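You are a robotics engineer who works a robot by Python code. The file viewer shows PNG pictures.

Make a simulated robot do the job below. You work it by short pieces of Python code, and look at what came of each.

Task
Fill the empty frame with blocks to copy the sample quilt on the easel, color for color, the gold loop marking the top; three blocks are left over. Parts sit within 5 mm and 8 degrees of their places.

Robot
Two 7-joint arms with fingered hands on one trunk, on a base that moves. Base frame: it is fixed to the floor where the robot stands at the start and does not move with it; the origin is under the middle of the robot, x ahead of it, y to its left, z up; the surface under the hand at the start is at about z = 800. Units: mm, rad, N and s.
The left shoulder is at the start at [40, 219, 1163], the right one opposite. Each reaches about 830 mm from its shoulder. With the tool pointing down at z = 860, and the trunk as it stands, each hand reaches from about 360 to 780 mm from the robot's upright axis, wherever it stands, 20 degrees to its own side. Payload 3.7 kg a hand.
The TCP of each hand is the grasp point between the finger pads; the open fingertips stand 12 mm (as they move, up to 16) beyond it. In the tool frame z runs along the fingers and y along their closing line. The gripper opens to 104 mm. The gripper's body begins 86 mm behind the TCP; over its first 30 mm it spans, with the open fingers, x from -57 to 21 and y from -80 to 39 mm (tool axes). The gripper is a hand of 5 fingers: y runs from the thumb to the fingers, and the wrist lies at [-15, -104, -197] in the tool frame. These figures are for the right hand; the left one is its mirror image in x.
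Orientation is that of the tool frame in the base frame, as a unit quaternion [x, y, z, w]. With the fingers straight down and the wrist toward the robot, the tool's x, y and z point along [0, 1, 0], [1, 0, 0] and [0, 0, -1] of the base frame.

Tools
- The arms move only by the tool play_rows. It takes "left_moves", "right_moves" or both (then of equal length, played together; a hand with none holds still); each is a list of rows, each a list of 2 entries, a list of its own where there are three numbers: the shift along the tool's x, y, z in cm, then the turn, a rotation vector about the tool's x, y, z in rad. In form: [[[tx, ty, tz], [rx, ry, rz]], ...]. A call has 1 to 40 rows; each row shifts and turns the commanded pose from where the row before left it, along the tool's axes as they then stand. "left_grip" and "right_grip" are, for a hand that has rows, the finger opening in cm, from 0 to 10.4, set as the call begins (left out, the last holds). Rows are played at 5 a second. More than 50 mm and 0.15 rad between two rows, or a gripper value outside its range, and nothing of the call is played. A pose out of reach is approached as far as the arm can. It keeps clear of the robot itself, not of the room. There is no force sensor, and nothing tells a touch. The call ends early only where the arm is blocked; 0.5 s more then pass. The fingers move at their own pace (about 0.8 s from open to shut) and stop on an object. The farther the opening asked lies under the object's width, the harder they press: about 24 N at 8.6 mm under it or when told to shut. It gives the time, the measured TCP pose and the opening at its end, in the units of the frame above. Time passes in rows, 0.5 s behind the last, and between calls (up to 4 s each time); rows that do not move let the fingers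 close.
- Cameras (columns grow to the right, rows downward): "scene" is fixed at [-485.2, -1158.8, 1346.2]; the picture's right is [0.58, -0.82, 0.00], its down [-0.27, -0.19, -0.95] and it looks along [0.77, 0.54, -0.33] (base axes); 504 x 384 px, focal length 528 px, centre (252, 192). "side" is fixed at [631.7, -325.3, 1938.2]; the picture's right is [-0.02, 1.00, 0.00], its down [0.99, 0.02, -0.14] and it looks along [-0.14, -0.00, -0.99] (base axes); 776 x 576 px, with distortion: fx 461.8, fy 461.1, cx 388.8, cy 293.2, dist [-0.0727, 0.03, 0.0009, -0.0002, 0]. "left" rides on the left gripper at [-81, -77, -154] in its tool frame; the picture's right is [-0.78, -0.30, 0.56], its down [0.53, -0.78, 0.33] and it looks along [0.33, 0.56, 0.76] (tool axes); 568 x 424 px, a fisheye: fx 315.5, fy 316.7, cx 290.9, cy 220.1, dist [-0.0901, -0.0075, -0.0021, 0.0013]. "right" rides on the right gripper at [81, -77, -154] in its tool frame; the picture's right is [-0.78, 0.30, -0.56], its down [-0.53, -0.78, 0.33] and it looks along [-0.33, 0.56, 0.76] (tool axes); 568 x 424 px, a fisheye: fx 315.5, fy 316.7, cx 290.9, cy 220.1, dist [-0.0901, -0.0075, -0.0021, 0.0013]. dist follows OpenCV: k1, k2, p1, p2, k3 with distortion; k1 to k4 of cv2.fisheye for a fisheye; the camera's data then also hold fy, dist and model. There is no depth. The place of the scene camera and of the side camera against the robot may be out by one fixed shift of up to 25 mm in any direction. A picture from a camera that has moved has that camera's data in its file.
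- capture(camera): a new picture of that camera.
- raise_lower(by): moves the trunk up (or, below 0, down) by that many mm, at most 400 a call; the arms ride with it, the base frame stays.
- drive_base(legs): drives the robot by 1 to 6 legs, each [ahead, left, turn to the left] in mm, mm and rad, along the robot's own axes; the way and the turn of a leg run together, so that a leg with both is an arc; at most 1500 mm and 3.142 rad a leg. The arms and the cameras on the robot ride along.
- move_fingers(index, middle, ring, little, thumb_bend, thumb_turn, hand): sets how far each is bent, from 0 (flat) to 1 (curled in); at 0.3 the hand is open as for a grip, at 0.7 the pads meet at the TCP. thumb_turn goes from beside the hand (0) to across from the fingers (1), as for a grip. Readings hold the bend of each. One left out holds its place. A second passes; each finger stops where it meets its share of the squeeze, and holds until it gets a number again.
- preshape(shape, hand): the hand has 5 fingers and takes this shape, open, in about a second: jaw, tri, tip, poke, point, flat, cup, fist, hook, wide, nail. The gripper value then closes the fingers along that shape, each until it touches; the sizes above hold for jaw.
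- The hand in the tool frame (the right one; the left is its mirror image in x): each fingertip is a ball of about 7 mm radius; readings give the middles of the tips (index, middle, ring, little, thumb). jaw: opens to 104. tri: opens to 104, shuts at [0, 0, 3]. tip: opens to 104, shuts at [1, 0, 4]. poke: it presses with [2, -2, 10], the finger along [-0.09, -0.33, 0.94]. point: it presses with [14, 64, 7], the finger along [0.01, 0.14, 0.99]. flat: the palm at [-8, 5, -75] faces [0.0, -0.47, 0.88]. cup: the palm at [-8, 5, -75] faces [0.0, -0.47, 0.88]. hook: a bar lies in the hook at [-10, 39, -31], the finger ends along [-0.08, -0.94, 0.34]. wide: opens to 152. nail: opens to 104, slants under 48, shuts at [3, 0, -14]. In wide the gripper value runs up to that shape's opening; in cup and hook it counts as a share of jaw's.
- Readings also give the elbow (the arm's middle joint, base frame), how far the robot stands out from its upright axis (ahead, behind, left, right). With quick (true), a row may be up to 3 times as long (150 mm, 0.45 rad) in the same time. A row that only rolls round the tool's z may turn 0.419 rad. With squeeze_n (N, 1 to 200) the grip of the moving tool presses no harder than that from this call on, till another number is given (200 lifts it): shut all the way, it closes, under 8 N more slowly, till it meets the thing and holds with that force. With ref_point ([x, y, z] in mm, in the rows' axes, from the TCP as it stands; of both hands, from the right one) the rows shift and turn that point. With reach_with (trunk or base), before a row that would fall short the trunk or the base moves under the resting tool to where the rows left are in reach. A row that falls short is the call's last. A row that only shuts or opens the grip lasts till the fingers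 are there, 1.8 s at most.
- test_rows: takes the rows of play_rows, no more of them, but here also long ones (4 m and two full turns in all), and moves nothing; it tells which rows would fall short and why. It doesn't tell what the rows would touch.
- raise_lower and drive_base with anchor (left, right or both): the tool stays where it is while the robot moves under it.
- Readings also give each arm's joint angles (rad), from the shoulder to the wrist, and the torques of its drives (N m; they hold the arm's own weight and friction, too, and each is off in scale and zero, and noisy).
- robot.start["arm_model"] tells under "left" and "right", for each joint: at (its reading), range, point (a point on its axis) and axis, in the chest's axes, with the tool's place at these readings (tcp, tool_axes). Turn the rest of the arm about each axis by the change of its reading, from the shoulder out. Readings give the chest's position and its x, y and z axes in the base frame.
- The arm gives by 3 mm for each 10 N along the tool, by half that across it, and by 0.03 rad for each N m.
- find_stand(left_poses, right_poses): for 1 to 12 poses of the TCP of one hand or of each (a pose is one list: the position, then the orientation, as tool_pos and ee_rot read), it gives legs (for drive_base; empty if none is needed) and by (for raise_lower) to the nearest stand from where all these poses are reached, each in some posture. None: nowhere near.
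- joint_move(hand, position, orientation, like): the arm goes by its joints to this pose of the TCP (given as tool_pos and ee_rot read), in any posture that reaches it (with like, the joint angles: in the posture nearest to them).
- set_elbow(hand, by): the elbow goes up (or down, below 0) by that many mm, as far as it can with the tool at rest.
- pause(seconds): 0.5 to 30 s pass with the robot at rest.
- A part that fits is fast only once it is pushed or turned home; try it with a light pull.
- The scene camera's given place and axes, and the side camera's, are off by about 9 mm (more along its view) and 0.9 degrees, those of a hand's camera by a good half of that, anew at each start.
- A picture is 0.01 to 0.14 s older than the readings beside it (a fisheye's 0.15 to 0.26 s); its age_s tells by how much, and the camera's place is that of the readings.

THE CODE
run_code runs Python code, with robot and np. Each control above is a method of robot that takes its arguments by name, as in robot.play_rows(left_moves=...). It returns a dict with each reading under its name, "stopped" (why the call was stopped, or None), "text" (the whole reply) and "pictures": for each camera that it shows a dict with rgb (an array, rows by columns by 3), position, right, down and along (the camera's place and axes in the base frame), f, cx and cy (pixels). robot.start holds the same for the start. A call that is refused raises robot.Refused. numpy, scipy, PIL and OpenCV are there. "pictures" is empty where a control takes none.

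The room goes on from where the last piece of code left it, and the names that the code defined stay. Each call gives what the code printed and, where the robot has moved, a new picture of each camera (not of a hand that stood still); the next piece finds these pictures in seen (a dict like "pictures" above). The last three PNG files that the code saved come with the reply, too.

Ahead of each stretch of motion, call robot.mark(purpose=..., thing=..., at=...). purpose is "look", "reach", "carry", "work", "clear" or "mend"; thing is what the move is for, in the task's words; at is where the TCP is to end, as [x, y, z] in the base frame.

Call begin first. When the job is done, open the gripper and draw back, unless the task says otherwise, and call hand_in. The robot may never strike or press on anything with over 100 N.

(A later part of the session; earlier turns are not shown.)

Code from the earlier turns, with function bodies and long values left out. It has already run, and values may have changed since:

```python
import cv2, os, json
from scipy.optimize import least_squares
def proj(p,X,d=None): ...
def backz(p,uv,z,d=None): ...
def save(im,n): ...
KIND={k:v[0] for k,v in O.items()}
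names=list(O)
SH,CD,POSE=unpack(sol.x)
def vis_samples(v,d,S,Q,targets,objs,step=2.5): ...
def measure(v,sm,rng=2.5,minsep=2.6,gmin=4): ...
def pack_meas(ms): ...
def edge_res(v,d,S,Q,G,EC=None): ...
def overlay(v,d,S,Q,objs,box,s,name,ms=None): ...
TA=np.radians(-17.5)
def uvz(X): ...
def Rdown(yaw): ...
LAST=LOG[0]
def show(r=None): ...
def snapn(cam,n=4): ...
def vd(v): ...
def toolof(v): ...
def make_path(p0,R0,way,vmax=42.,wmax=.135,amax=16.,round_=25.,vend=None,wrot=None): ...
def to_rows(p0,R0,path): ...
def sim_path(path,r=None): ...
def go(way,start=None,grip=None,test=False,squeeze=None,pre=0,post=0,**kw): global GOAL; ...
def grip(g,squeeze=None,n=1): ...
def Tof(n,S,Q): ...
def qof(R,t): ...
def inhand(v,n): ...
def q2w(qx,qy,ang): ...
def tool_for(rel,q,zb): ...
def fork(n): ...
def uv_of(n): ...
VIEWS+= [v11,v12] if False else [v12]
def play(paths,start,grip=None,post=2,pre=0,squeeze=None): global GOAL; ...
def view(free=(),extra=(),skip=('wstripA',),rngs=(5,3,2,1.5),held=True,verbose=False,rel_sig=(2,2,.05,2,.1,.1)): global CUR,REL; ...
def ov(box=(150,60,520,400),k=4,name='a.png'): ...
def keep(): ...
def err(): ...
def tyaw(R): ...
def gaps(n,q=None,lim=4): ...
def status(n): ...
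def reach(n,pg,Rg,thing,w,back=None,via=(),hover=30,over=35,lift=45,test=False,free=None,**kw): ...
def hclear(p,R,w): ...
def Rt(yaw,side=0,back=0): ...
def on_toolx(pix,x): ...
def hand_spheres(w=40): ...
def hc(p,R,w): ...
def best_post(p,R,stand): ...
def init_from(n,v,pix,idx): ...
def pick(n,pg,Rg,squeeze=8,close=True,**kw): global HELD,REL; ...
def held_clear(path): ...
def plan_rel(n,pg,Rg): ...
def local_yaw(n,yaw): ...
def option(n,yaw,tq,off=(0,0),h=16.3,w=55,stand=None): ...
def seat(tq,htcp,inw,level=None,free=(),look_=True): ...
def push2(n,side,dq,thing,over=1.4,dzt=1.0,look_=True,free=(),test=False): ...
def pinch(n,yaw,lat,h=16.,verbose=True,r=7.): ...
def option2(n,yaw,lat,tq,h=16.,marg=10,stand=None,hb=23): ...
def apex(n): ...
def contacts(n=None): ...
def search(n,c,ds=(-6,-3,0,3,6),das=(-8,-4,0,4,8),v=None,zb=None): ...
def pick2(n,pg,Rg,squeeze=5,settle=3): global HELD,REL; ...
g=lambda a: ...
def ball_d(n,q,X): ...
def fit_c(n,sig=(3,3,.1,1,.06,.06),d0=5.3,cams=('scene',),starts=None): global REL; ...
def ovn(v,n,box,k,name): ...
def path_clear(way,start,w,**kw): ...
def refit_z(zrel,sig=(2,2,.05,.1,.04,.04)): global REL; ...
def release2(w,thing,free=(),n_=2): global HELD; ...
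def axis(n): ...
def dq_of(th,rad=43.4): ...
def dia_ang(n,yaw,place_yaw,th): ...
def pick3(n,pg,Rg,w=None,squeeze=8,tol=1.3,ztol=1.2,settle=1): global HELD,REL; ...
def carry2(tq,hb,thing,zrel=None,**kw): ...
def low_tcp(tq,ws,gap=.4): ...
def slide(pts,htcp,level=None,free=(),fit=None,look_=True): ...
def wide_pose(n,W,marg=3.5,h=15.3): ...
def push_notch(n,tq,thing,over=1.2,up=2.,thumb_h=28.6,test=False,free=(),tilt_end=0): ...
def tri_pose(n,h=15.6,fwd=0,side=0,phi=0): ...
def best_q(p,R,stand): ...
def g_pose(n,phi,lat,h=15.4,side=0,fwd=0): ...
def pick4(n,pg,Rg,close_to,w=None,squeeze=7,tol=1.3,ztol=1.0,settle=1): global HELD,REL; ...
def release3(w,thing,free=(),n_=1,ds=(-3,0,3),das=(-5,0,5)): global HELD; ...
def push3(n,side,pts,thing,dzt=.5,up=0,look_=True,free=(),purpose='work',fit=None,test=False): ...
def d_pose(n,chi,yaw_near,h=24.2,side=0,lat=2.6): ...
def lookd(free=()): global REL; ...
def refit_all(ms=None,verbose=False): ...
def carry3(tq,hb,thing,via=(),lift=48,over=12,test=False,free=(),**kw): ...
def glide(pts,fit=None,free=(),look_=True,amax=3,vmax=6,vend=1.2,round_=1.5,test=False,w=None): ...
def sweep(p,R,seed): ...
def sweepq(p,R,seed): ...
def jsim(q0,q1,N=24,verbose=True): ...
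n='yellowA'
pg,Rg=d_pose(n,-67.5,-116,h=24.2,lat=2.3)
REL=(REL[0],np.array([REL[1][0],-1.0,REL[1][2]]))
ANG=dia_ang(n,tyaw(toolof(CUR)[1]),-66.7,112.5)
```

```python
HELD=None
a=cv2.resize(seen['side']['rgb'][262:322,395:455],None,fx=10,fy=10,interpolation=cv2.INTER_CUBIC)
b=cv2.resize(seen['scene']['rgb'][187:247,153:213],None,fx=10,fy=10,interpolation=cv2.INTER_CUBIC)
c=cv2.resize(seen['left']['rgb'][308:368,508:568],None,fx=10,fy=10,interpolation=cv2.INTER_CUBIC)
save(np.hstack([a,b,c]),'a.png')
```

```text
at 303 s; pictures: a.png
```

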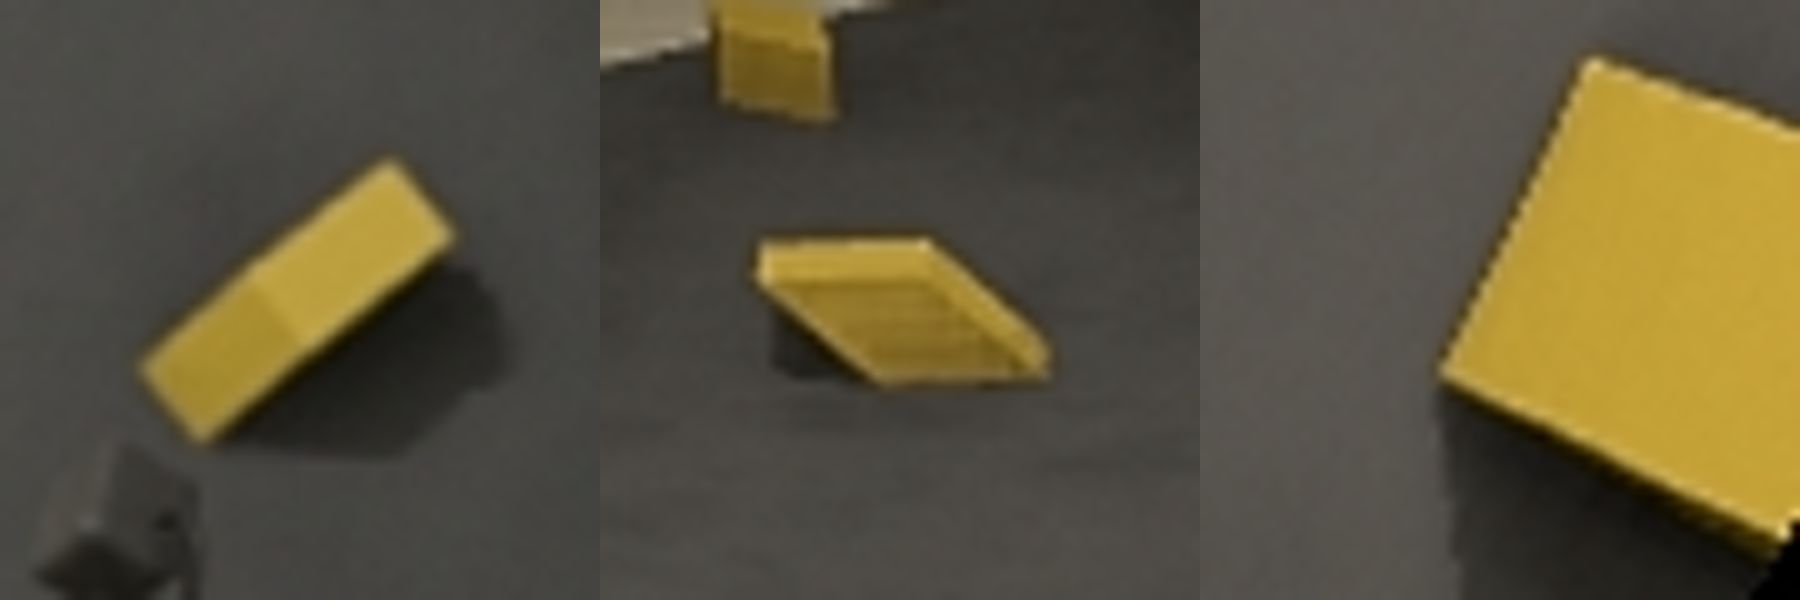

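```python
sv_=snapn('side',3); sc_=snapn('scene',3)
s=SH['sd']; hgt=s/np.sqrt(2); t=SH['hd']
def lying(x):
    """corners: e = direction from the low tip to the high tip, nrm to its left"""
    e=np.array([np.cos(x[2]),np.sin(x[2]),0]); nr=np.array([-e[1],e[0],0]); c=np.r_[x[:2],SH['z0']]
    L=(s+hgt)/2; prof=[(-L,0),(-L+s,0),(L,hgt),(L-s,hgt)]
    return {(i,sg):c+e*a+nr*sg*t/2+[0,0,b] for i,(a,b) in enumerate(prof) for sg in(1,-1)}
def un(X,Y,o): return (o[0]+(X+.5)/10-.5,o[1]+(Y+.5)/10-.5)
obs=[(sv_,(2,1),un(392,157,(395,262))),(sv_,(2,-1),un(456,237,(395,262))),(sv_,(3,1),un(248,276,(395,262))),(sv_,(3,-1),un(305,347,(395,262))),(sv_,(0,1),un(138,372,(395,262))),(sv_,(0,-1),un(203,446,(395,262))),
 (sc_,(2,1),un(157,283,(153,187))),(sc_,(3,1),un(328,280,(153,187))),(sc_,(0,1),un(450,378,(153,187))),(sc_,(1,1),un(280,385,(153,187))),(sc_,(2,-1),un(160,243,(153,187))),(sc_,(3,-1),un(330,238,(153,187)))]
def rs(x):
    K=lying(x); return np.concatenate([np.ravel(proj(v_,K[k][None],CD[v_['cam']]))-uv_ for v_,k,uv_ in obs])
X0=backz(sv_,[(425,292)],SH['z0']+16,CD['side'])[0]
so=least_squares(rs,[X0[0],X0[1],np.radians(125)]); print(so.x,rs(so.x).round(1),uvz(np.r_[so.x[:2],0]),np.degrees(so.x[2]-TA))
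```

```text
[ 485.133 -234.438    2.264] [-0.   0.1 -0.2 -0.3 -0.2 -0.2  0.4  0.3 -0.1  0.1 -0.5  0.2 -0.3 -0.5 -0.4 -0.8 -0.  -0.   0.1 -0.1  0.1  0.3 -0.2  0.2] [533.176 -77.705   0.   ] 147.24241473533104
at 303 s; pictures: none, as the robot has not moved
```

```python
def stand_q(x):
    e=np.array([np.cos(x[2]),np.sin(x[2]),0]); up=np.array([0,0,1.]); c,s_=np.cos(np.pi/8),np.sin(np.pi/8)
    X=e*c+up*s_; Y=-e*s_+up*c; Z=np.cross(X,Y); R=np.c_[X,Y,Z]; ctr=np.r_[x[:2],SH['z0']+hgt/2]
    return qof(R,ctr-Z*t/2)
XS=so.x.copy(); fork(n); POSE[n]=stand_q(XS)
def fit_stand(v,rngs=(5,3,2,1.5)):
    global XS
    for rng in rngs:
        POSE[n]=stand_q(XS); G=pack_meas(measure(v,vis_samples(v,vd(v),SH,POSE,[n],v['objs']),rng)); x0=XS.copy()
        def res(x):
            r=edge_res(v,vd(v),SH,{n:stand_q(x)},G)/.4; c=max(1,rng/1.5); return np.r_[np.sign(r)*c*np.sqrt(np.log1p((r/c)**2)),(x-x0)/[3,3,.05]]
        XS=least_squares(res,XS,x_scale=[1,1,.02]).x
    POSE[n]=stand_q(XS); print(' standing at',uvz(np.r_[XS[:2],0]).round(1),np.degrees(XS[2]-TA).round(1),'n',len(G[n][0]),'med',np.median(np.abs(edge_res(v,vd(v),SH,POSE,G))).round(2))
def tip_poses(w=44,along=2.8):
    e=np.array([np.cos(XS[2]),np.sin(XS[2]),0]); nr=np.array([-e[1],e[0],0]); Rg=Rdown(XS[2]+np.pi/2); piv=np.r_[XS[:2],SH['z0']]-nr*t/2+e*along
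    return (lambda X,Z: piv-nr*X+[0,0,Z]-Rg@[0.2,w/2+7.2,3.9]),Rg
TP,Rg=tip_poses(); print(tyaw(Rg),uvz(TP(-34,27)).round(1))
p,R=toolof(CUR); way=[(p+[0,0,10],R),(TP(-38,75),Rg),(TP(-38,52),Rg)]
full=make_path(p,R,way,vmax=42,round_=25,amax=12,vend=8); k=len(full); full+=make_path(*way[-1],[(TP(-34,26),Rg),(TP(-3,41),Rg)],amax=6,vmax=8)
print(k,len(full),robot.test_rows(left_moves=to_rows(p,R,full)[:40])['text'].split('\nleft fingertips')[0],sim_path(full))
view(skip=(n,)); overlay(CUR,vd(CUR),SH,POSE,names,(480,280,568,400),6,'a.png')
```

```text
-122.8 [534.4 -70.2 840.6]
13 22 every row is in reach (np.True_, 0.45, {'far': 180, 'left': 85, 'easel': 155, 'table': 210}, array([ 1.26,  2.08, -2.06,  1.86,  2.36, -0.89, -1.99]))
 dv [ 2.   0.4 -0.4] [0.2 0.5 0.7] {'blueS': (4, 0.22), 'greenA': (13, 0.33), 'ptriA': (36, 0.34), 'ptriB': (62, 0.21), 'creamB': (19, 0.37), 'tealB': (17, 0.83), 'pinkB': (27, 0.6)} n 966
at 303 s; pictures: scene, side, a.png
```

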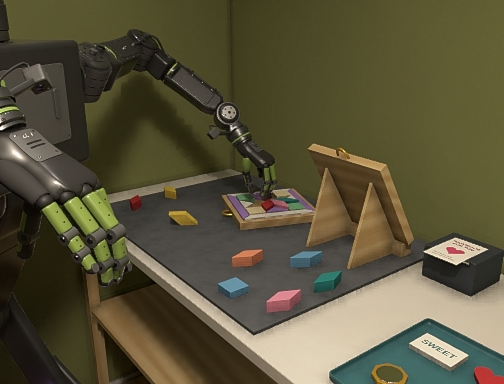

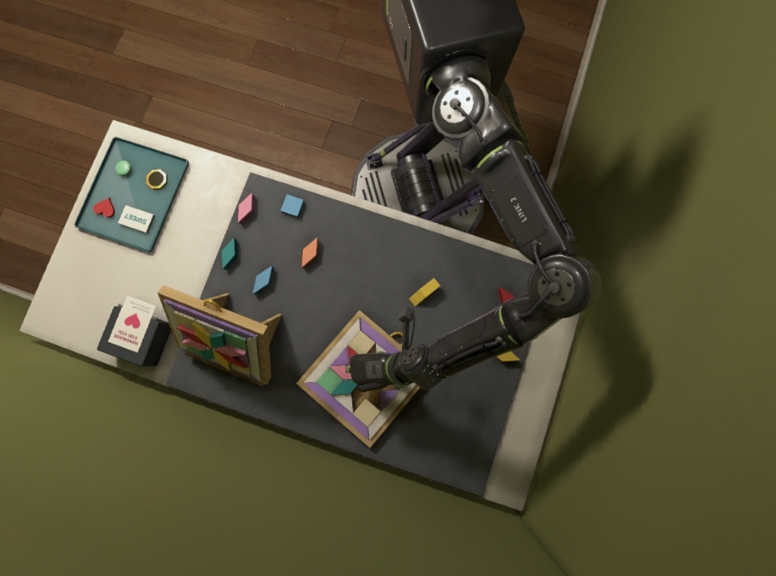

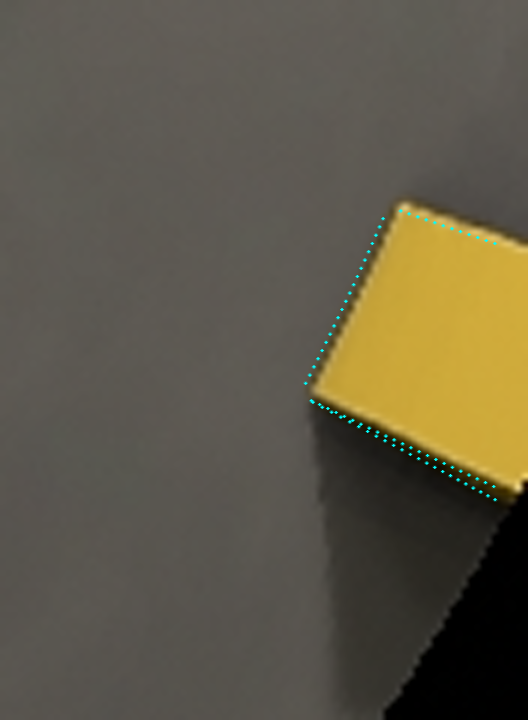

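```python
for m in ['pinkB','tealB','redB','ptriA','creamA','creamB','greenB']: fork(m)
view(free=['pinkB','tealB','redB','ptriA','creamA'],skip=(n,),rngs=(3,2,1.5))
for m in ['pinkB','tealB','redB','ptriA','creamA']: status(m)
keep(); ov((170,160,420,420),5)
```

```text
pinkB moved [-0.21 -0.54] 1.45
   tealB moved [-0.25  0.76] 2.55
   redB moved [ 0.03 -0.04] -0.12
   ptriA moved [ 0.55 -0.65] -0.11
   creamA moved [-0.07 -0.04] 0.04
 dv [ 2.1  0.5 -0.4] [-0.2  1.2  0.7] {'greenA': (11, 0.3), 'creamA': (71, 0.14), 'ptriA': (34, 0.15), 'redB': (97, 0.09), 'creamB': (19, 0.33), 'tealB': (18, 0.2), 'pinkB': (25, 0.3)} n 964
  pinkB quilt [ -41.05  -16.08 -156.25] bottom 15.17 tilt None {'greenA': 1.69, 'ptriA': 0.54, 'wstripB': 0.79, 'redB': 0.52, 'tealB': 1.67}
  tealB quilt [ -16.94  -39.84 -110.55] bottom 15.17 tilt None {'pstripA': 1.21, 'greenA': 1.69, 'redB': 2.17, 'wtriA': 1.7, 'pinkB': 1.67}
  redB quilt [-40.6   17.02 -22.58] bottom 15.17 tilt None {'creamA': 0.33, 'ptriA': 0.8, 'wstripB': 0.79, 'tealB': 2.17, 'pinkB': 0.52}
  ptriA quilt [-68.83   0.56 -89.9 ] bottom 15.17 tilt None {'greenA': 3.37, 'creamA': 1.36, 'wstripB': 0.22, 'redB': 0.8, 'pinkB': 0.54}
  creamA quilt [ -56.14   55.89 -179.78] bottom 15.17 tilt None {'ptriA': 1.36, 'pstripB': 1.17, 'wstripB': 0.79, 'redB': 0.33, 'wtriB': 1.07}
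at 303 s; pictures: a.png
```

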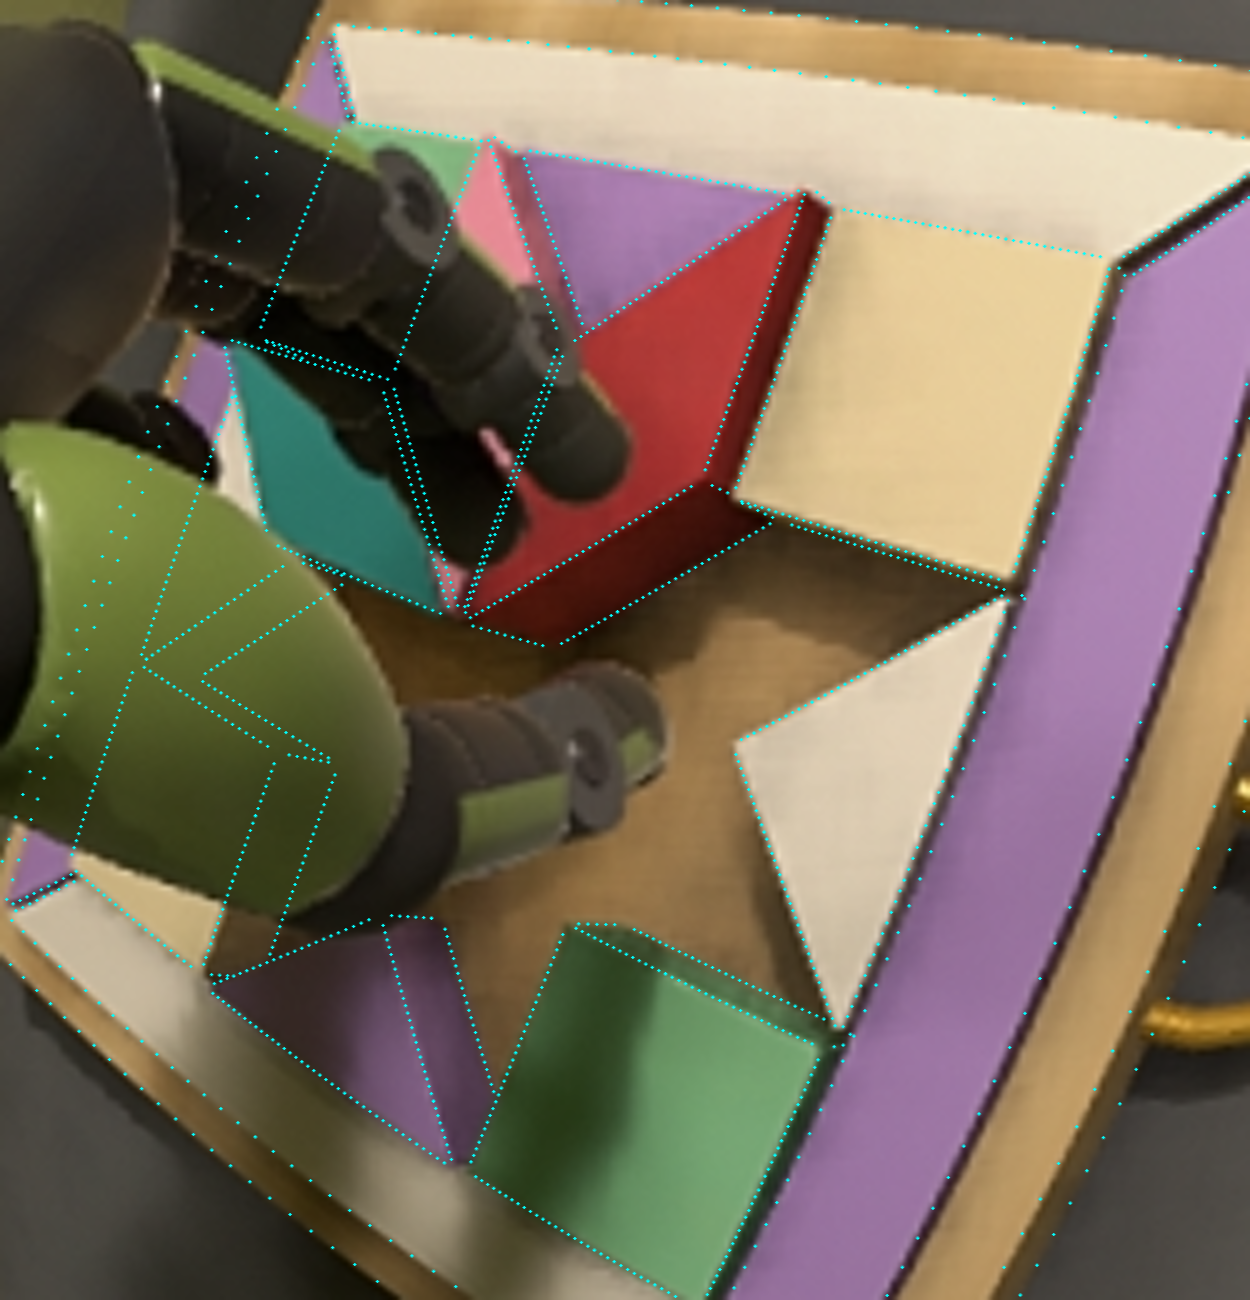

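```python
robot.mark(purpose='mend',thing='yellow diamond that slipped and stands on its side',at=[*TP(-3,41).round()])
p,R=toolof(CUR); way=[(p+[0,0,10],R),(TP(-38,75),Rg),(TP(-38,52),Rg)]
go(way,start=(p,R),post=2,grip=4.6,vmax=42,round_=25,amax=12,vend=8); show(); view(skip=(n,)); err(); fit_stand(CUR); ov((210,190,410,380),6)
```

```text
t 306.1 stopped None | tcp [ 484.3 -230.2  867.4] uvz [531.1 -73.9 867.4] yaw -122.45 tilt [0.2  0.16] w 44.6
  q [ 1.21  2.09 -2.    1.99  2.33 -0.81 -1.89] elbow [ 452.  162. 1267.] base [  90. -202.] -56.0 chest z 1225.7 {'far': 317, 'left': 89, 'easel': 292, 'table': 232}
  tips [[-8.5, 29.6, 4.1], [9.8, 30.2, 4.0], [25.5, -7.5, -56.4], [35.6, -8.6, -61.3], [-0.1, -31.7, 2.7]] [0.52, 0.52, 0.95, 0.96, 0.53, 1.0]
 dv [ 0.5  1.1 -0.1] [-1.8  2.2 -0. ] {'orange': (8, 0.42)} n 240
 track err [-0.7   0.06  1.2 ] [-6.3  3.   3. ] tq [1.84, 0.63, -0.22]
 standing at [532.9 -77.5   0. ] 146.7 n 102 med 0.1
at 306 s; pictures: scene, left, side, a.png
```

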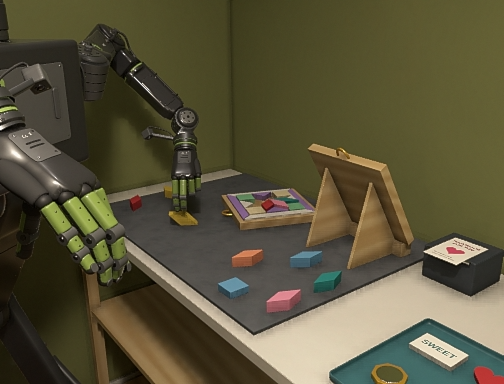

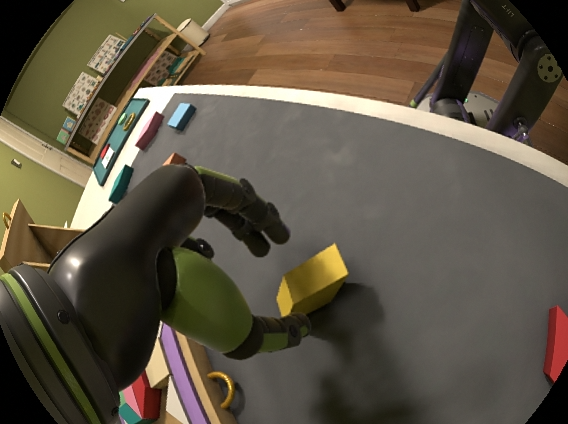

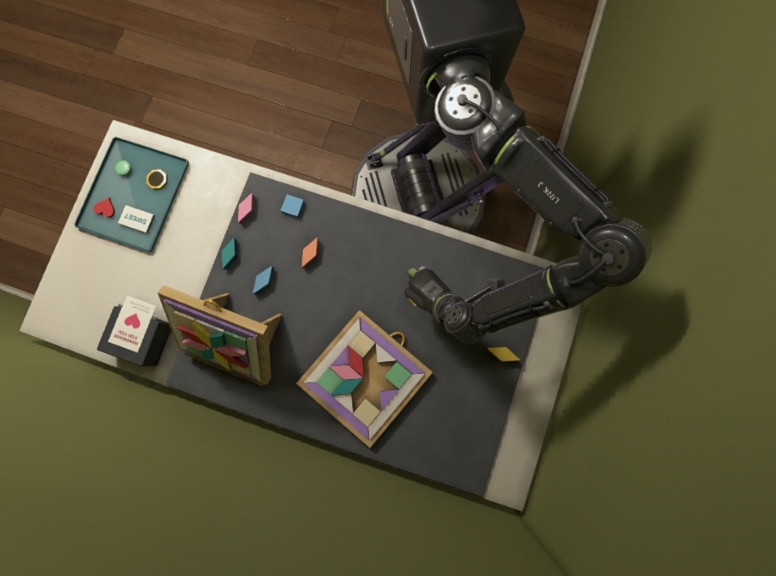

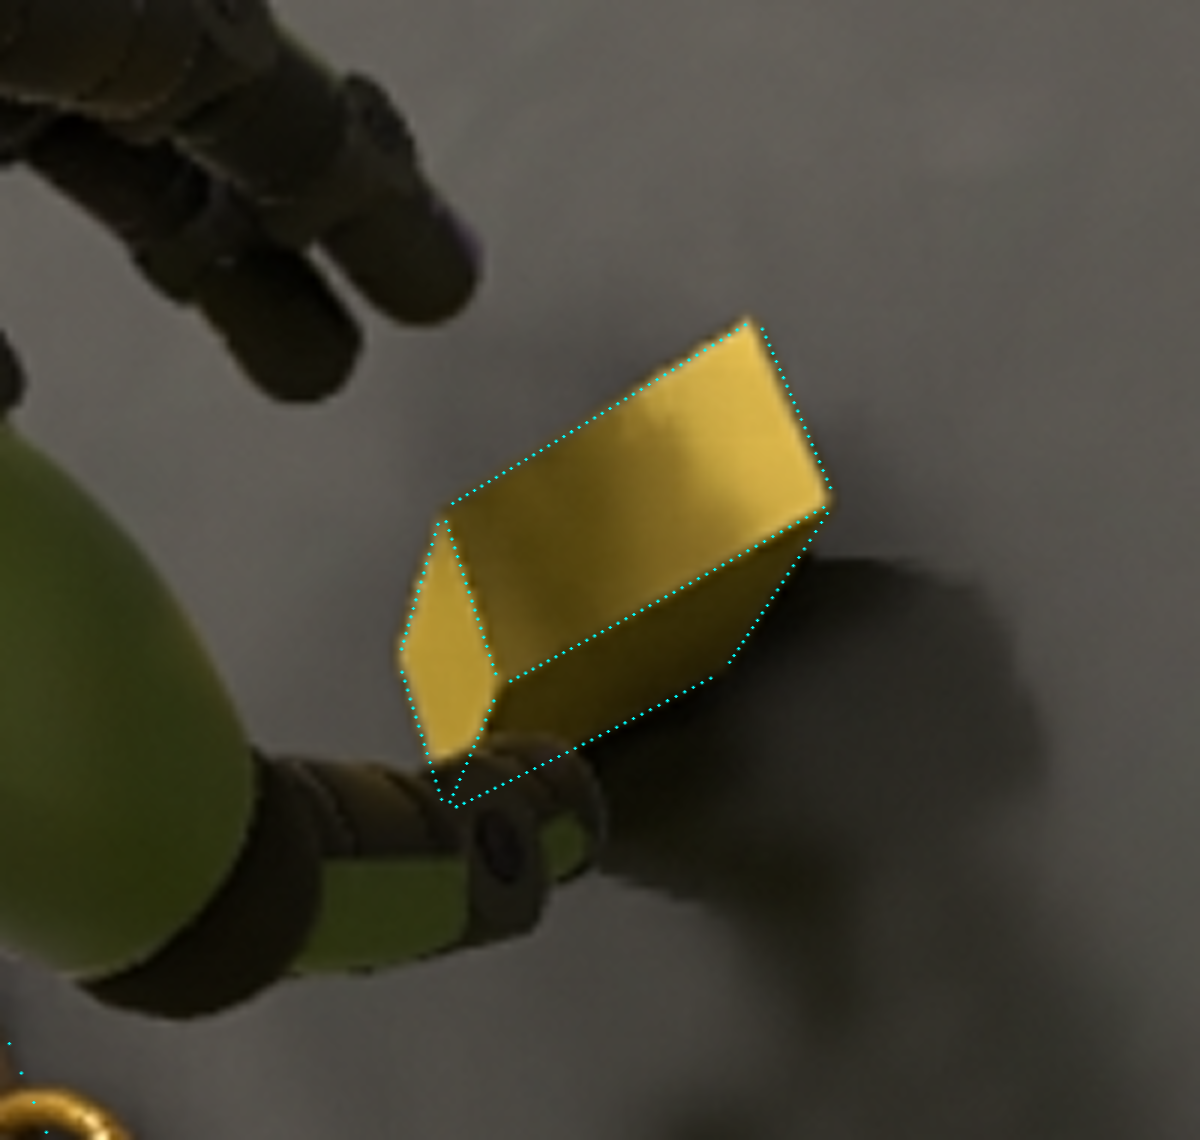

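```python
keep(); TP,Rg=tip_poses(w=45.4); p,R=toolof(CUR)
arc=[(TP(-30.3*np.cos(f)+26.8*np.sin(f),30.3*np.sin(f)+26.8*np.cos(f)),Rg) for f in np.radians([0,5,11,17,24,31,38,44,47])]
path=make_path(p,R,[(TP(-35,30),Rg),(TP(-32.8,26.6),Rg)],amax=7,vend=3,round_=3)+arc
print(len(path))
play(path,(p,R),post=3); show(); fork(n); view(skip=(n,)); err()
e=np.array([np.cos(XS[2]),np.sin(XS[2])]); nr=np.array([-e[1],e[0]]); c=np.r_[XS[:2]-nr*(t/2+hgt/2),XS[2]-np.pi/8]
search(n,c,ds=(-8,-4,0,4,8),das=(-10,-5,0,5,10)); view(free=[n]); print(uv_of(n),axis(n),(POSE[n]-c).round(2)); ov((210,190,410,380),6)
```

```text
15
t 309.8 stopped None | tcp [ 514.1 -203.9  854.1] uvz [551.6 -39.9 854.1] yaw -123.43 tilt [-0.3  -0.36] w 44.8
  q [ 1.26  2.08 -2.06  1.84  2.37 -0.9  -2.01] elbow [ 453.  162. 1260.] base [  90. -202.] -56.0 chest z 1225.7 {'far': 295, 'left': 88, 'easel': 312, 'table': 221}
  tips [[-8.5, 29.6, 4.1], [9.8, 30.2, 4.0], [25.5, -7.5, -56.4], [35.6, -8.6, -61.3], [-0.1, -31.7, 2.7]] [0.52, 0.52, 0.95, 0.96, 0.53, 1.0]
 dv [-0.6  0.6 -0.3] [-2.7  0.2  1.3] {'wtriA': (5, 0.23), 'frame': (30, 0.25)} n 242
 track err [-0.06  1.26  0.85] [ 5.   1.7 -3.9] tq [0.85, 0.62, -0.44]
 search 0.79 [0.76, 0.76, 0.76, 0.76, 0.79]
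   yellowA moved [-0.02 -0.03] 0.04
 dv [-0.6  0.7 -0.3] [-3.   0.5  1.4] {'yellowA': (115, 0.09), 'wtriA': (5, 0.24), 'frame': (30, 0.26)} n 357
[548.749 -53.743] 126.89467754275223 [0.9  0.47 0.05]
at 310 s; pictures: scene, left, side, a.png
```

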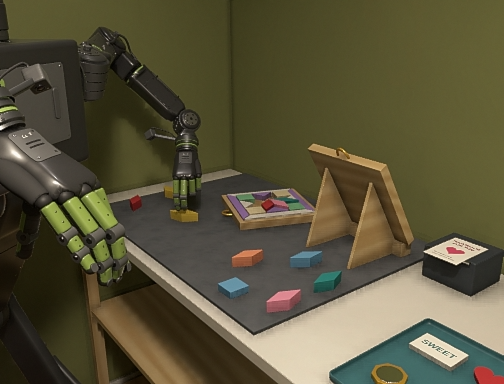

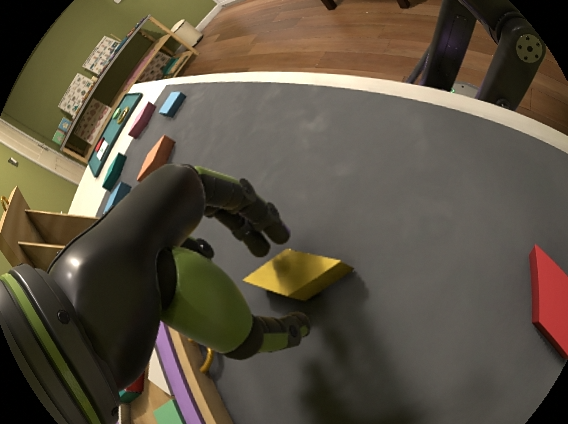

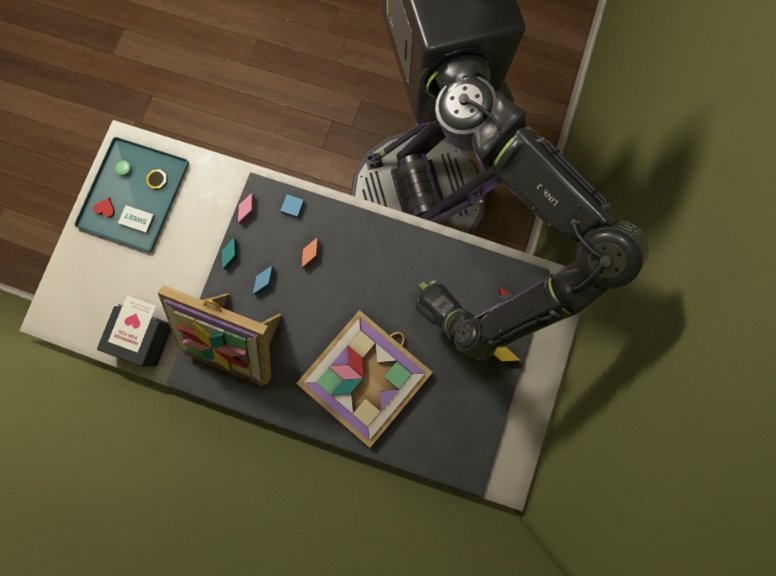

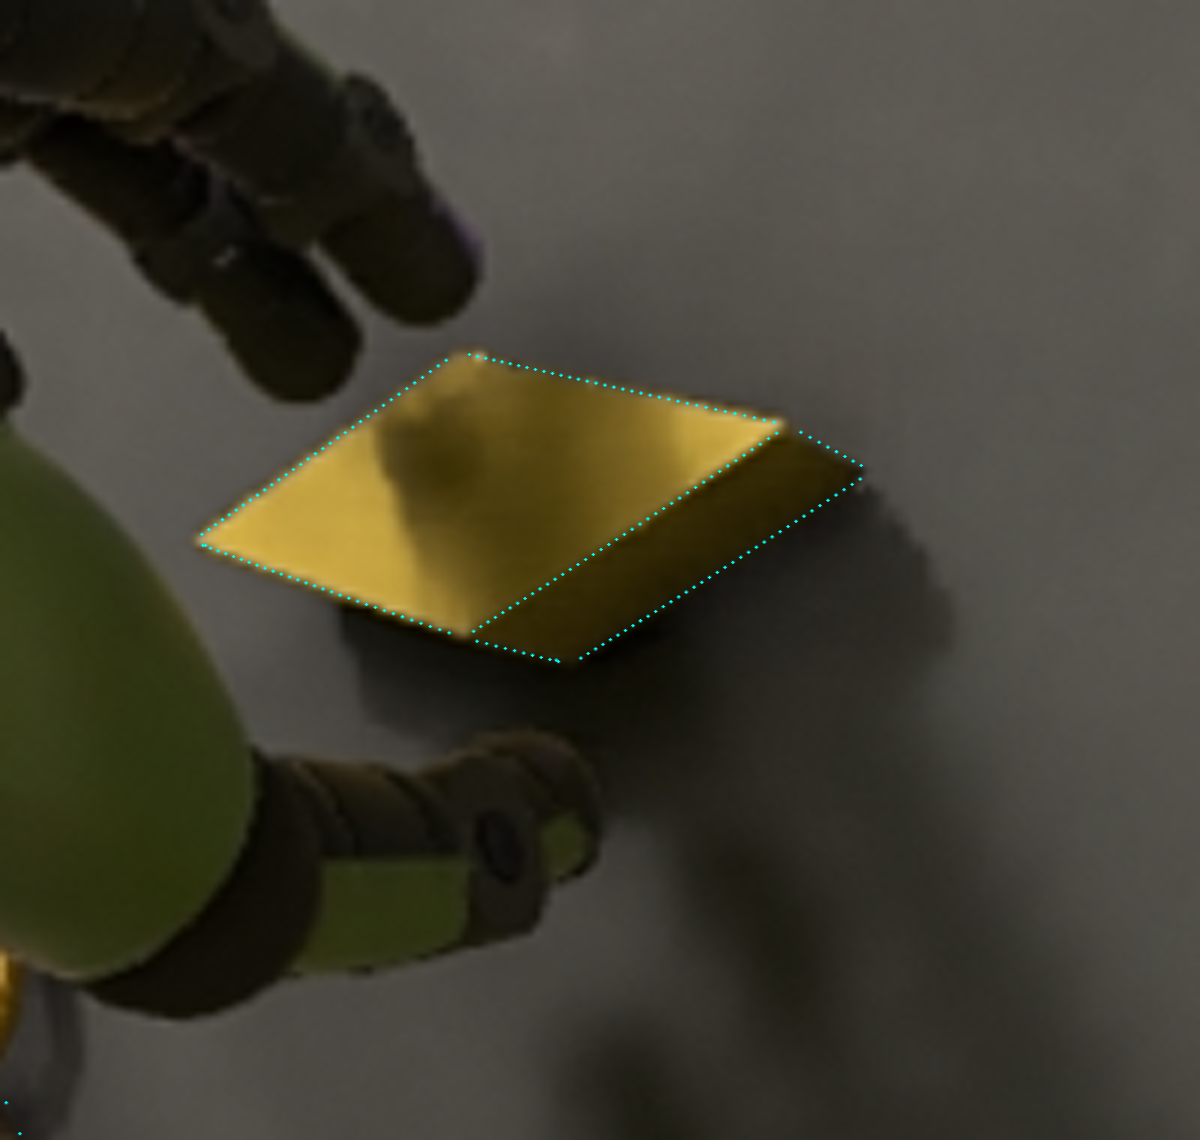

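```python
keep()
for i,v_ in enumerate(VIEWS):
    if v_['cam']!='left': continue
    p_,R_=toolof(v_)
    for m in v_['objs']:
        if KIND[m]=='D':
            Ro,to=Tof(m,SH,POSE); r_=R_.T@(to-p_)
            if np.linalg.norm(r_[:2])<9 and abs(r_[2]-24)<4:
                ax_=R_.T@Ro[:,0]; print(i,m,r_.round(2),'axis in tool',round(float((np.degrees(np.arctan2(ax_[1],ax_[0]))+90)%180-90),1),'h',round(p_[2]-SH['z0'],1),[k for k in v_ if k in('tips','w','width')],v_.get('w'),None if 'tips' not in v_ else np.array(v_['tips'])[[0,1,4]].tolist())
print(CUR.keys())
```

```text
30 tealB@26 [ 4.92 -1.72 23.45] axis in tool -22.4 h 61.0 [] None None
31 tealB@44 [ 6.14 -0.2  26.31] axis in tool -21.4 h 41.6 [] None None
37 pinkB@35 [ 4.42 -0.49 23.36] axis in tool -23.3 h 70.9 [] None None
59 redB@77 [ 3.58 -0.6  24.55] axis in tool -20.7 h 24.5 [] None None
60 redB@78 [ 4.21 -1.02 24.55] axis in tool -21.2 h 67.6 [] None None
61 redB@80 [ 4.06 -1.1  24.55] axis in tool -21.4 h 58.0 [] None None
62 redB@81 [ 4.69 -1.25 24.54] axis in tool -20.8 h 52.3 [] None None
65 yellowA@84 [-1.63 -0.23 24.01] axis in tool 23.8 h 24.0 [] None None
dict_keys(['position', 'right', 'down', 'along', 'f', 'cx', 'cy', 'fy', 'dist', 'model', 'age_s', 'rgb', 'avg', 'sd', 'cam', 'read', 'fused', 'mask', 'objs', 'tg', 'dv'])
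at 310 s; pictures: none, as the robot has not moved
```

```python
def pick5(n,pg,Rg,close_to=2.0,w=None,squeeze=7,tol=1.0,ztol=1.2,via=()):
    global HELD,REL
    go(list(via)+[(pg,Rg)],start=toolof(CUR),amax=8,vend=4,post=2,grip=w,round_=5); view(free=[n]); err()
    p,R=toolof(CUR); e=Rg.T@(p-pg); print(' off in tool axes',e.round(2),'rel before',inhand(CUR,n)[1].round(2))
    if abs(e[0])>tol or abs(e[2])>ztol:
        play(make_path(p,R,[(pg+Rg@[0,e[1],0]*.5,Rg)],amax=3),(p,R),post=1); print(' corrected')
    grip(close_to,squeeze,n=2); fork(n)
    view(skip=(n,)); search(n,POSE[n],ds=(-2,0,2),das=(-4,0,4)); view(free=[n]); err(); REL=inhand(CUR,n); HELD=n
    ax_=REL[0][:,0]; print(' width',LAST['left_width'],'tips',np.array(LAST['left_fingertips'])[[0,1,4]].tolist(),LAST['left_bend'],'rel',REL[1].round(2),'axis',round(float((np.degrees(np.arctan2(ax_[1],ax_[0]))+90)%180-90),1)); contacts()
pg,Rg=d_pose(n,-67.5,-120,h=23.5,lat=4.5)
robot.mark(purpose='mend',thing='yellow diamond, to grip it anew',at=[*pg.round()])
pick5(n,pg,Rg,via=[(pg+[0,0,16],Rg)]); ov((220,190,400,370),6)
```

```text
yellowA yaw -120.6 lat 4.5 w 31.7 [('idx', 'y22.9 e1 ends 2/43 ang 0'), ('mid', 'y22.9 e1 ends 20/25 ang 0'), ('th', 'y-22.9 e3 ends 2/43 ang 0')]
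   yellowA moved [ 0.12 -0.69] 0.19
 dv [-1.1  0.4 -1.2] [-2.2 -2.6  4.8] {'yellowA': (124, 0.11)} n 323
 track err [ 0.08 -1.08 -0.17] [4.  2.6 4. ] tq [1.14, 0.65, -0.43]
 off in tool axes [0.86 0.66 0.17] rel before [-4.66  0.21 23.35]
 dv [-0.8  0.4 -1.2] [-1.6 -1.7  3.3] {} n 201
 search 0.76 [0.76, 0.76, 0.76, 0.76, 0.76]
   yellowA moved [0.04 0.02] 0.05
 dv [-0.7  0.4 -1.1] [-1.5 -1.4  3.1] {'yellowA': (94, 0.09)} n 294
 track err [ 0.39 -0.73 -0.21] [2.6 0.6 3.5] tq [1.43, 0.56, -0.36]
 width 28.1 tips [[-8.9, 21.1, 4.2], [8.0, 21.5, 3.8], [0.4, -21.9, 3.1]] [0.6, 0.59, 0.99, 1.0, 0.59, 1.0] rel [-4.42  0.3  23.3 ] axis 23.1
   ['idx e1 d5.0 ends 2/42 below top 4.4', 'mid e1 d5.2 ends 19/26 below top 4.0', 'th e3 d6.4 ends 2/43 below top 3.3']
at 313 s; pictures: scene, left, side, a.png
```

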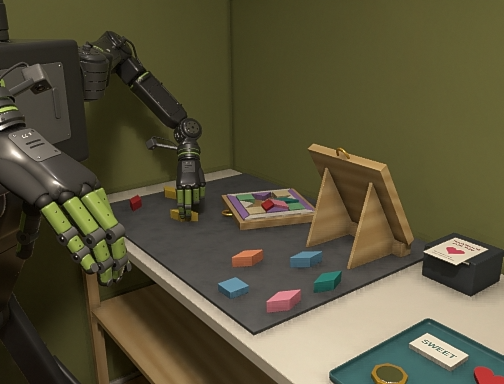

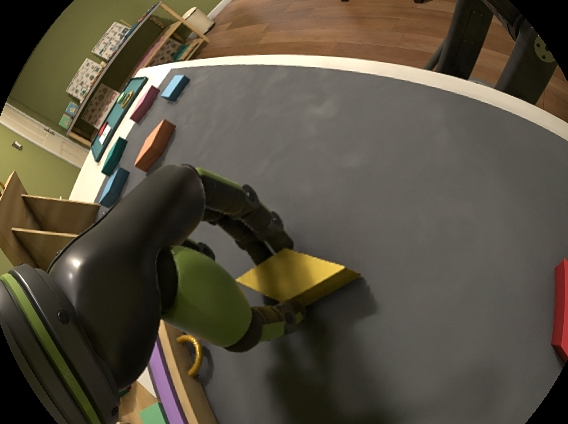

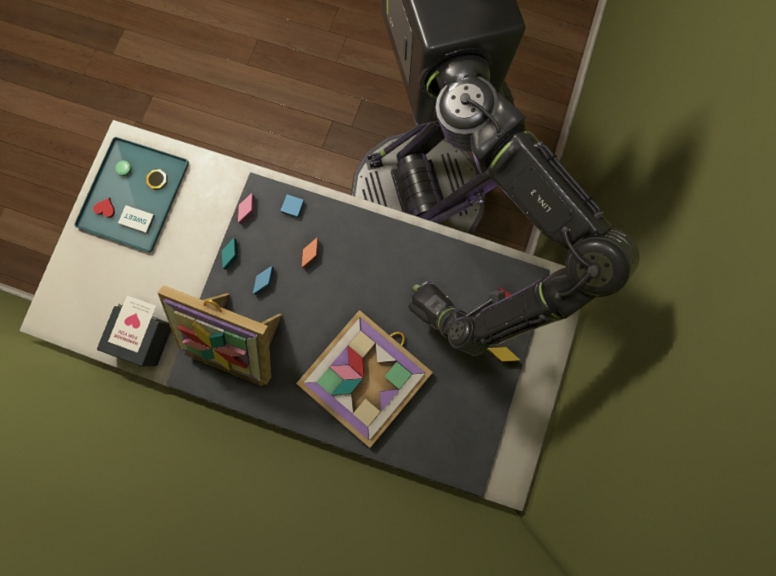

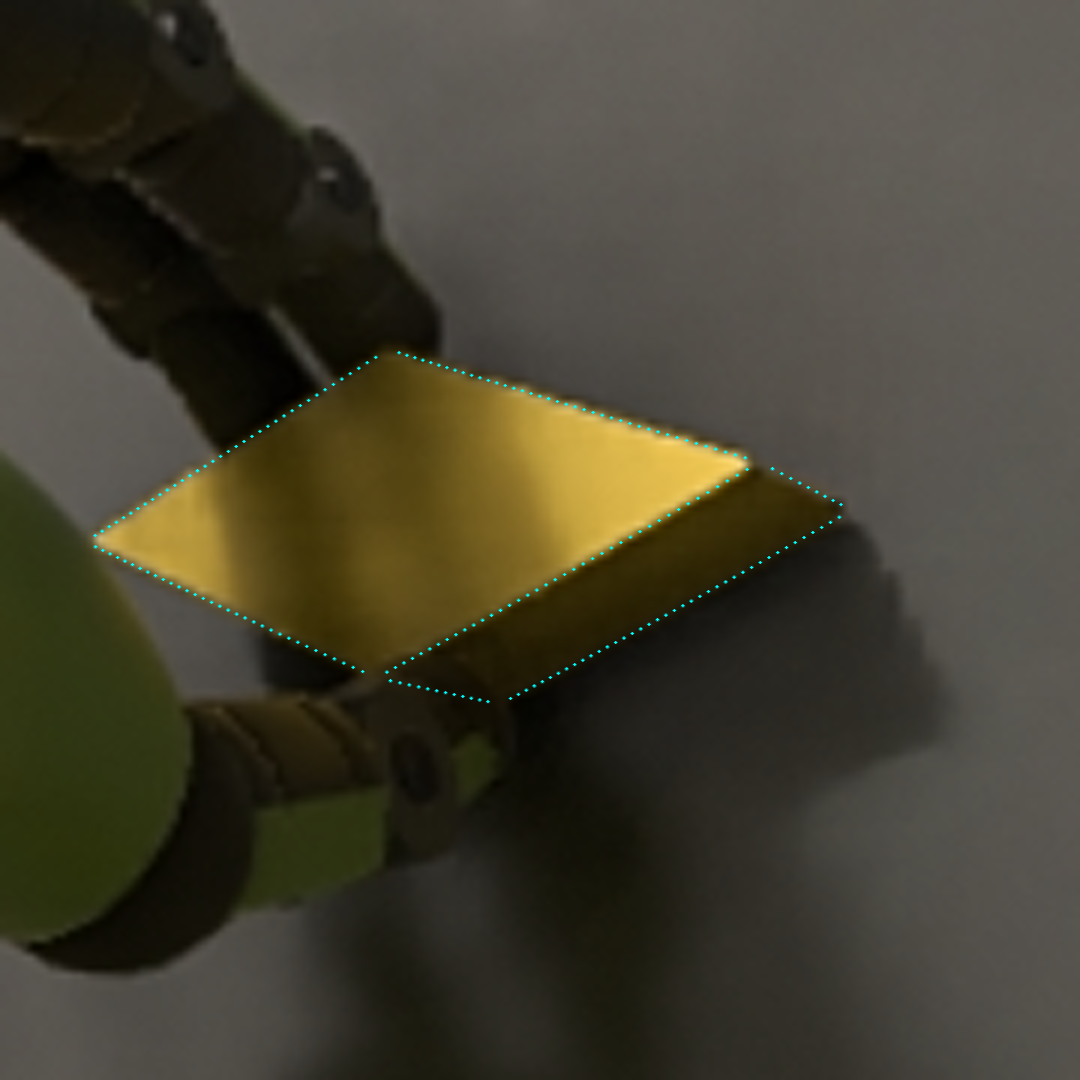

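```python
keep(); p,R=toolof(CUR)
robot.mark(purpose='carry',thing='yellow diamond',at=[*tool_for(REL,q2w(-16.9,39.6,112.5),SH['z0']+28)[0].round()])
play(make_path(p,R,[(p+[0,0,8],R)],amax=5),(p,R),post=3); lookd(); contacts(); print(LAST['left_width'],REL[1].round(2)); ov((220,190,400,370),6)
```

```text
dv [-0.4  0.3 -0.5] [-1.7 -0.7  1.8] {'frame': (25, 0.22)} n 236
 held moved xyz [0.03 0.14 0.02] yaw,tilt deg [-0.05  0.38 -0.25] score [0.78] n 90 med 0.12 [] sd z,yaw 0.14 0.18
 track err [-0.09 -0.23  0.46] [ 0.4  0.3 -0.8] tq [1.1, 0.58, -0.3]
  yellowA quilt [  5.5  240.59  58.11] bottom 8.48 tilt [-0.35 -0.3 ] {'wT': -174.58}
  tcp height 31.7
   ['idx e1 d5.1 ends 2/42 below top 4.4', 'mid e1 d5.4 ends 19/25 below top 4.1', 'th e3 d6.3 ends 2/43 below top 3.3']
28.1 [-4.5   0.19 23.28]
at 314 s; pictures: scene, left, side, a.png
```

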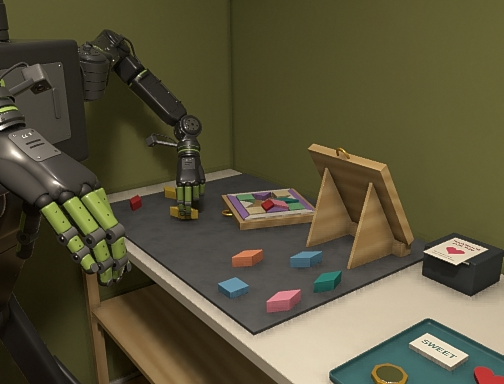

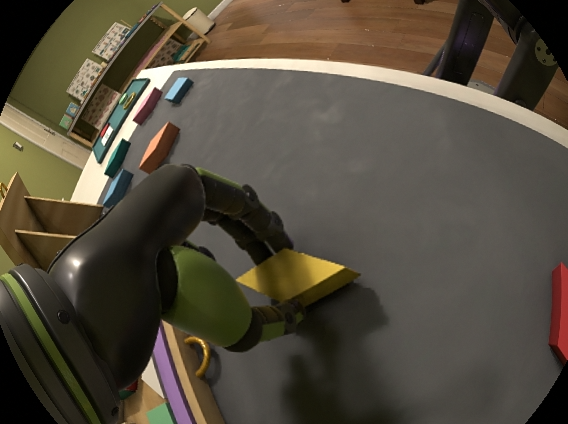

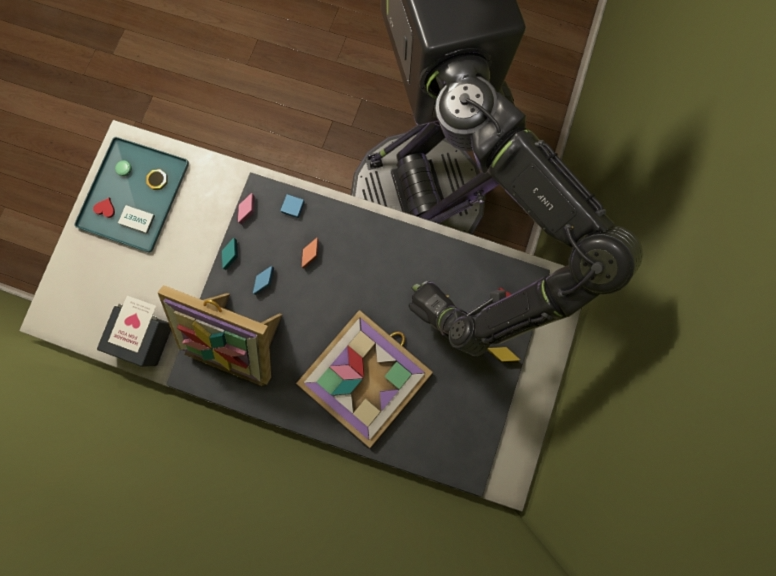

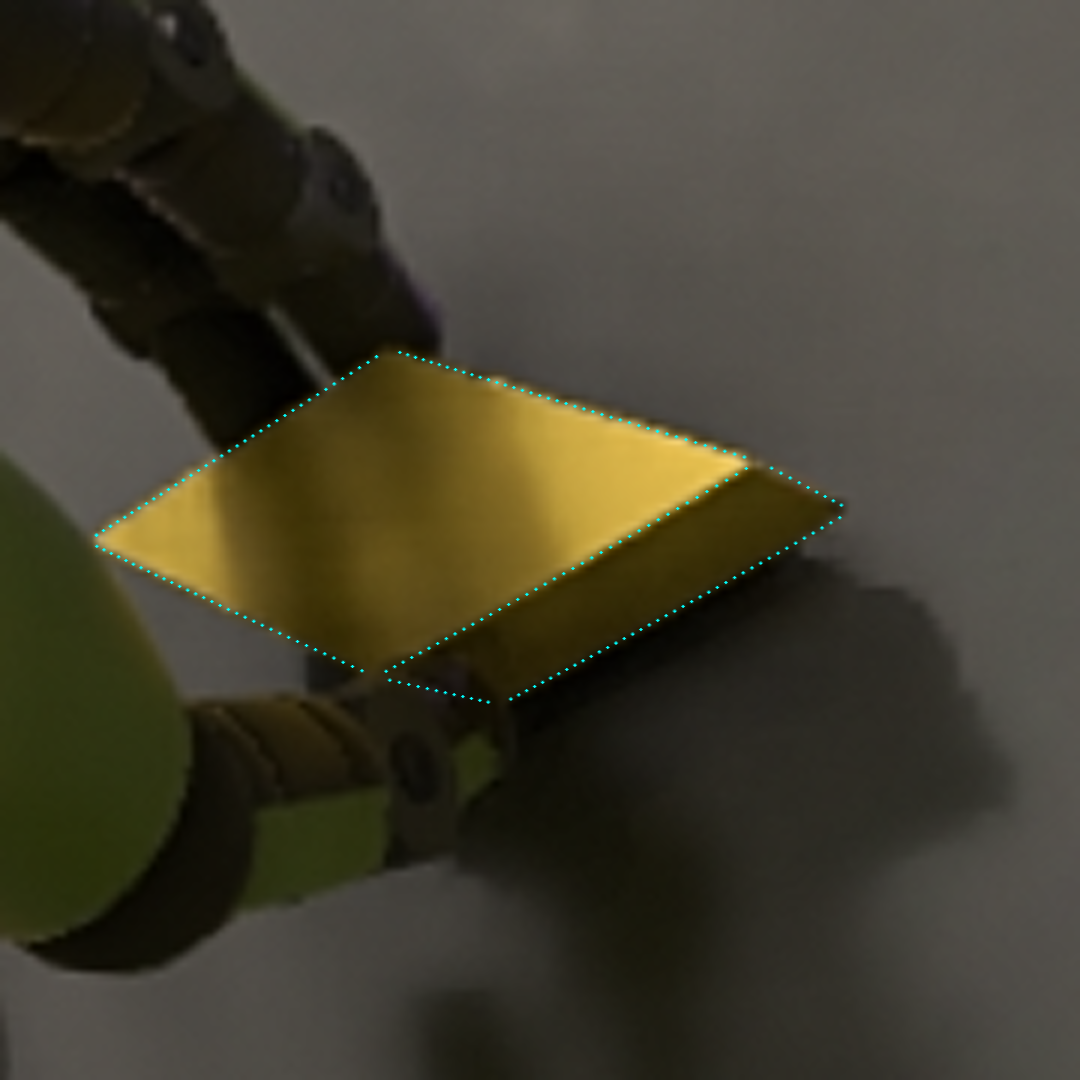

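```python
keep(); ANG=dia_ang(n,tyaw(toolof(CUR)[1]),-66.7,112.5); print(ANG)
carry3((-11.8,37.7,ANG),44,'yellow diamond',lift=42,vmax=32,amax=8); print(LAST['left_width'],REL[1].round(2)); ov((210,190,410,380),6)
```

```text
112.5
 to [ 736. -143.  877.] -66.1 clear (159, 178, 11)
t 317.2 stopped None | tcp [ 658.4 -357.1  876.4] uvz [ 735.3 -142.6  876.4] yaw -66.08 tilt [0.08 0.69] w 27.5
  q [ 1.06  1.81 -1.73  1.63  2.37 -0.38 -0.98] elbow [ 522.  107. 1248.] base [  90. -202.] -56.0 chest z 1224.6 {'far': 176, 'left': 142, 'easel': 161, 'table': 233}
  tips [[-8.9, 21.1, 4.2], [8.3, 20.9, 4.5], [25.3, -4.2, -66.0], [36.6, -5.6, -70.9], [0.4, -21.9, 3.1]] [0.59, 0.59, 1.0, 1.0, 0.59, 1.0]
 dv [-0.1 -0.1  0.4] [ 0.4  1.8 -0.4] {'greenA': (13, 0.32), 'ptriB': (56, 0.22), 'creamB': (13, 0.45), 'pinkB': (26, 0.27)} n 914
 held moved xyz [-0.18  0.24  0.06] yaw,tilt deg [ 0.06  0.15 -1.06] score [0.8] n 94 med 0.09 [] sd z,yaw 0.14 0.17
 track err [ 0.4   0.02 -0.45] [-7.5 -4.3  0.2] tq [0.75, 0.32, 0.55]
  yellowA quilt [-11.53  37.5  112.57] bottom 43.59 tilt [-0.1   1.33] {'redB': 3.33, 'wtriB': -1.38}
  tcp height 66.8
   ['idx e1 d5.1 ends 2/42 below top 4.2', 'mid e1 d4.7 ends 20/25 below top 4.4', 'th e3 d6.3 ends 2/43 below top 3.7']
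27.5 [-4.66 -0.07 23.22]
at 317 s; pictures: scene, left, side, a.png
```

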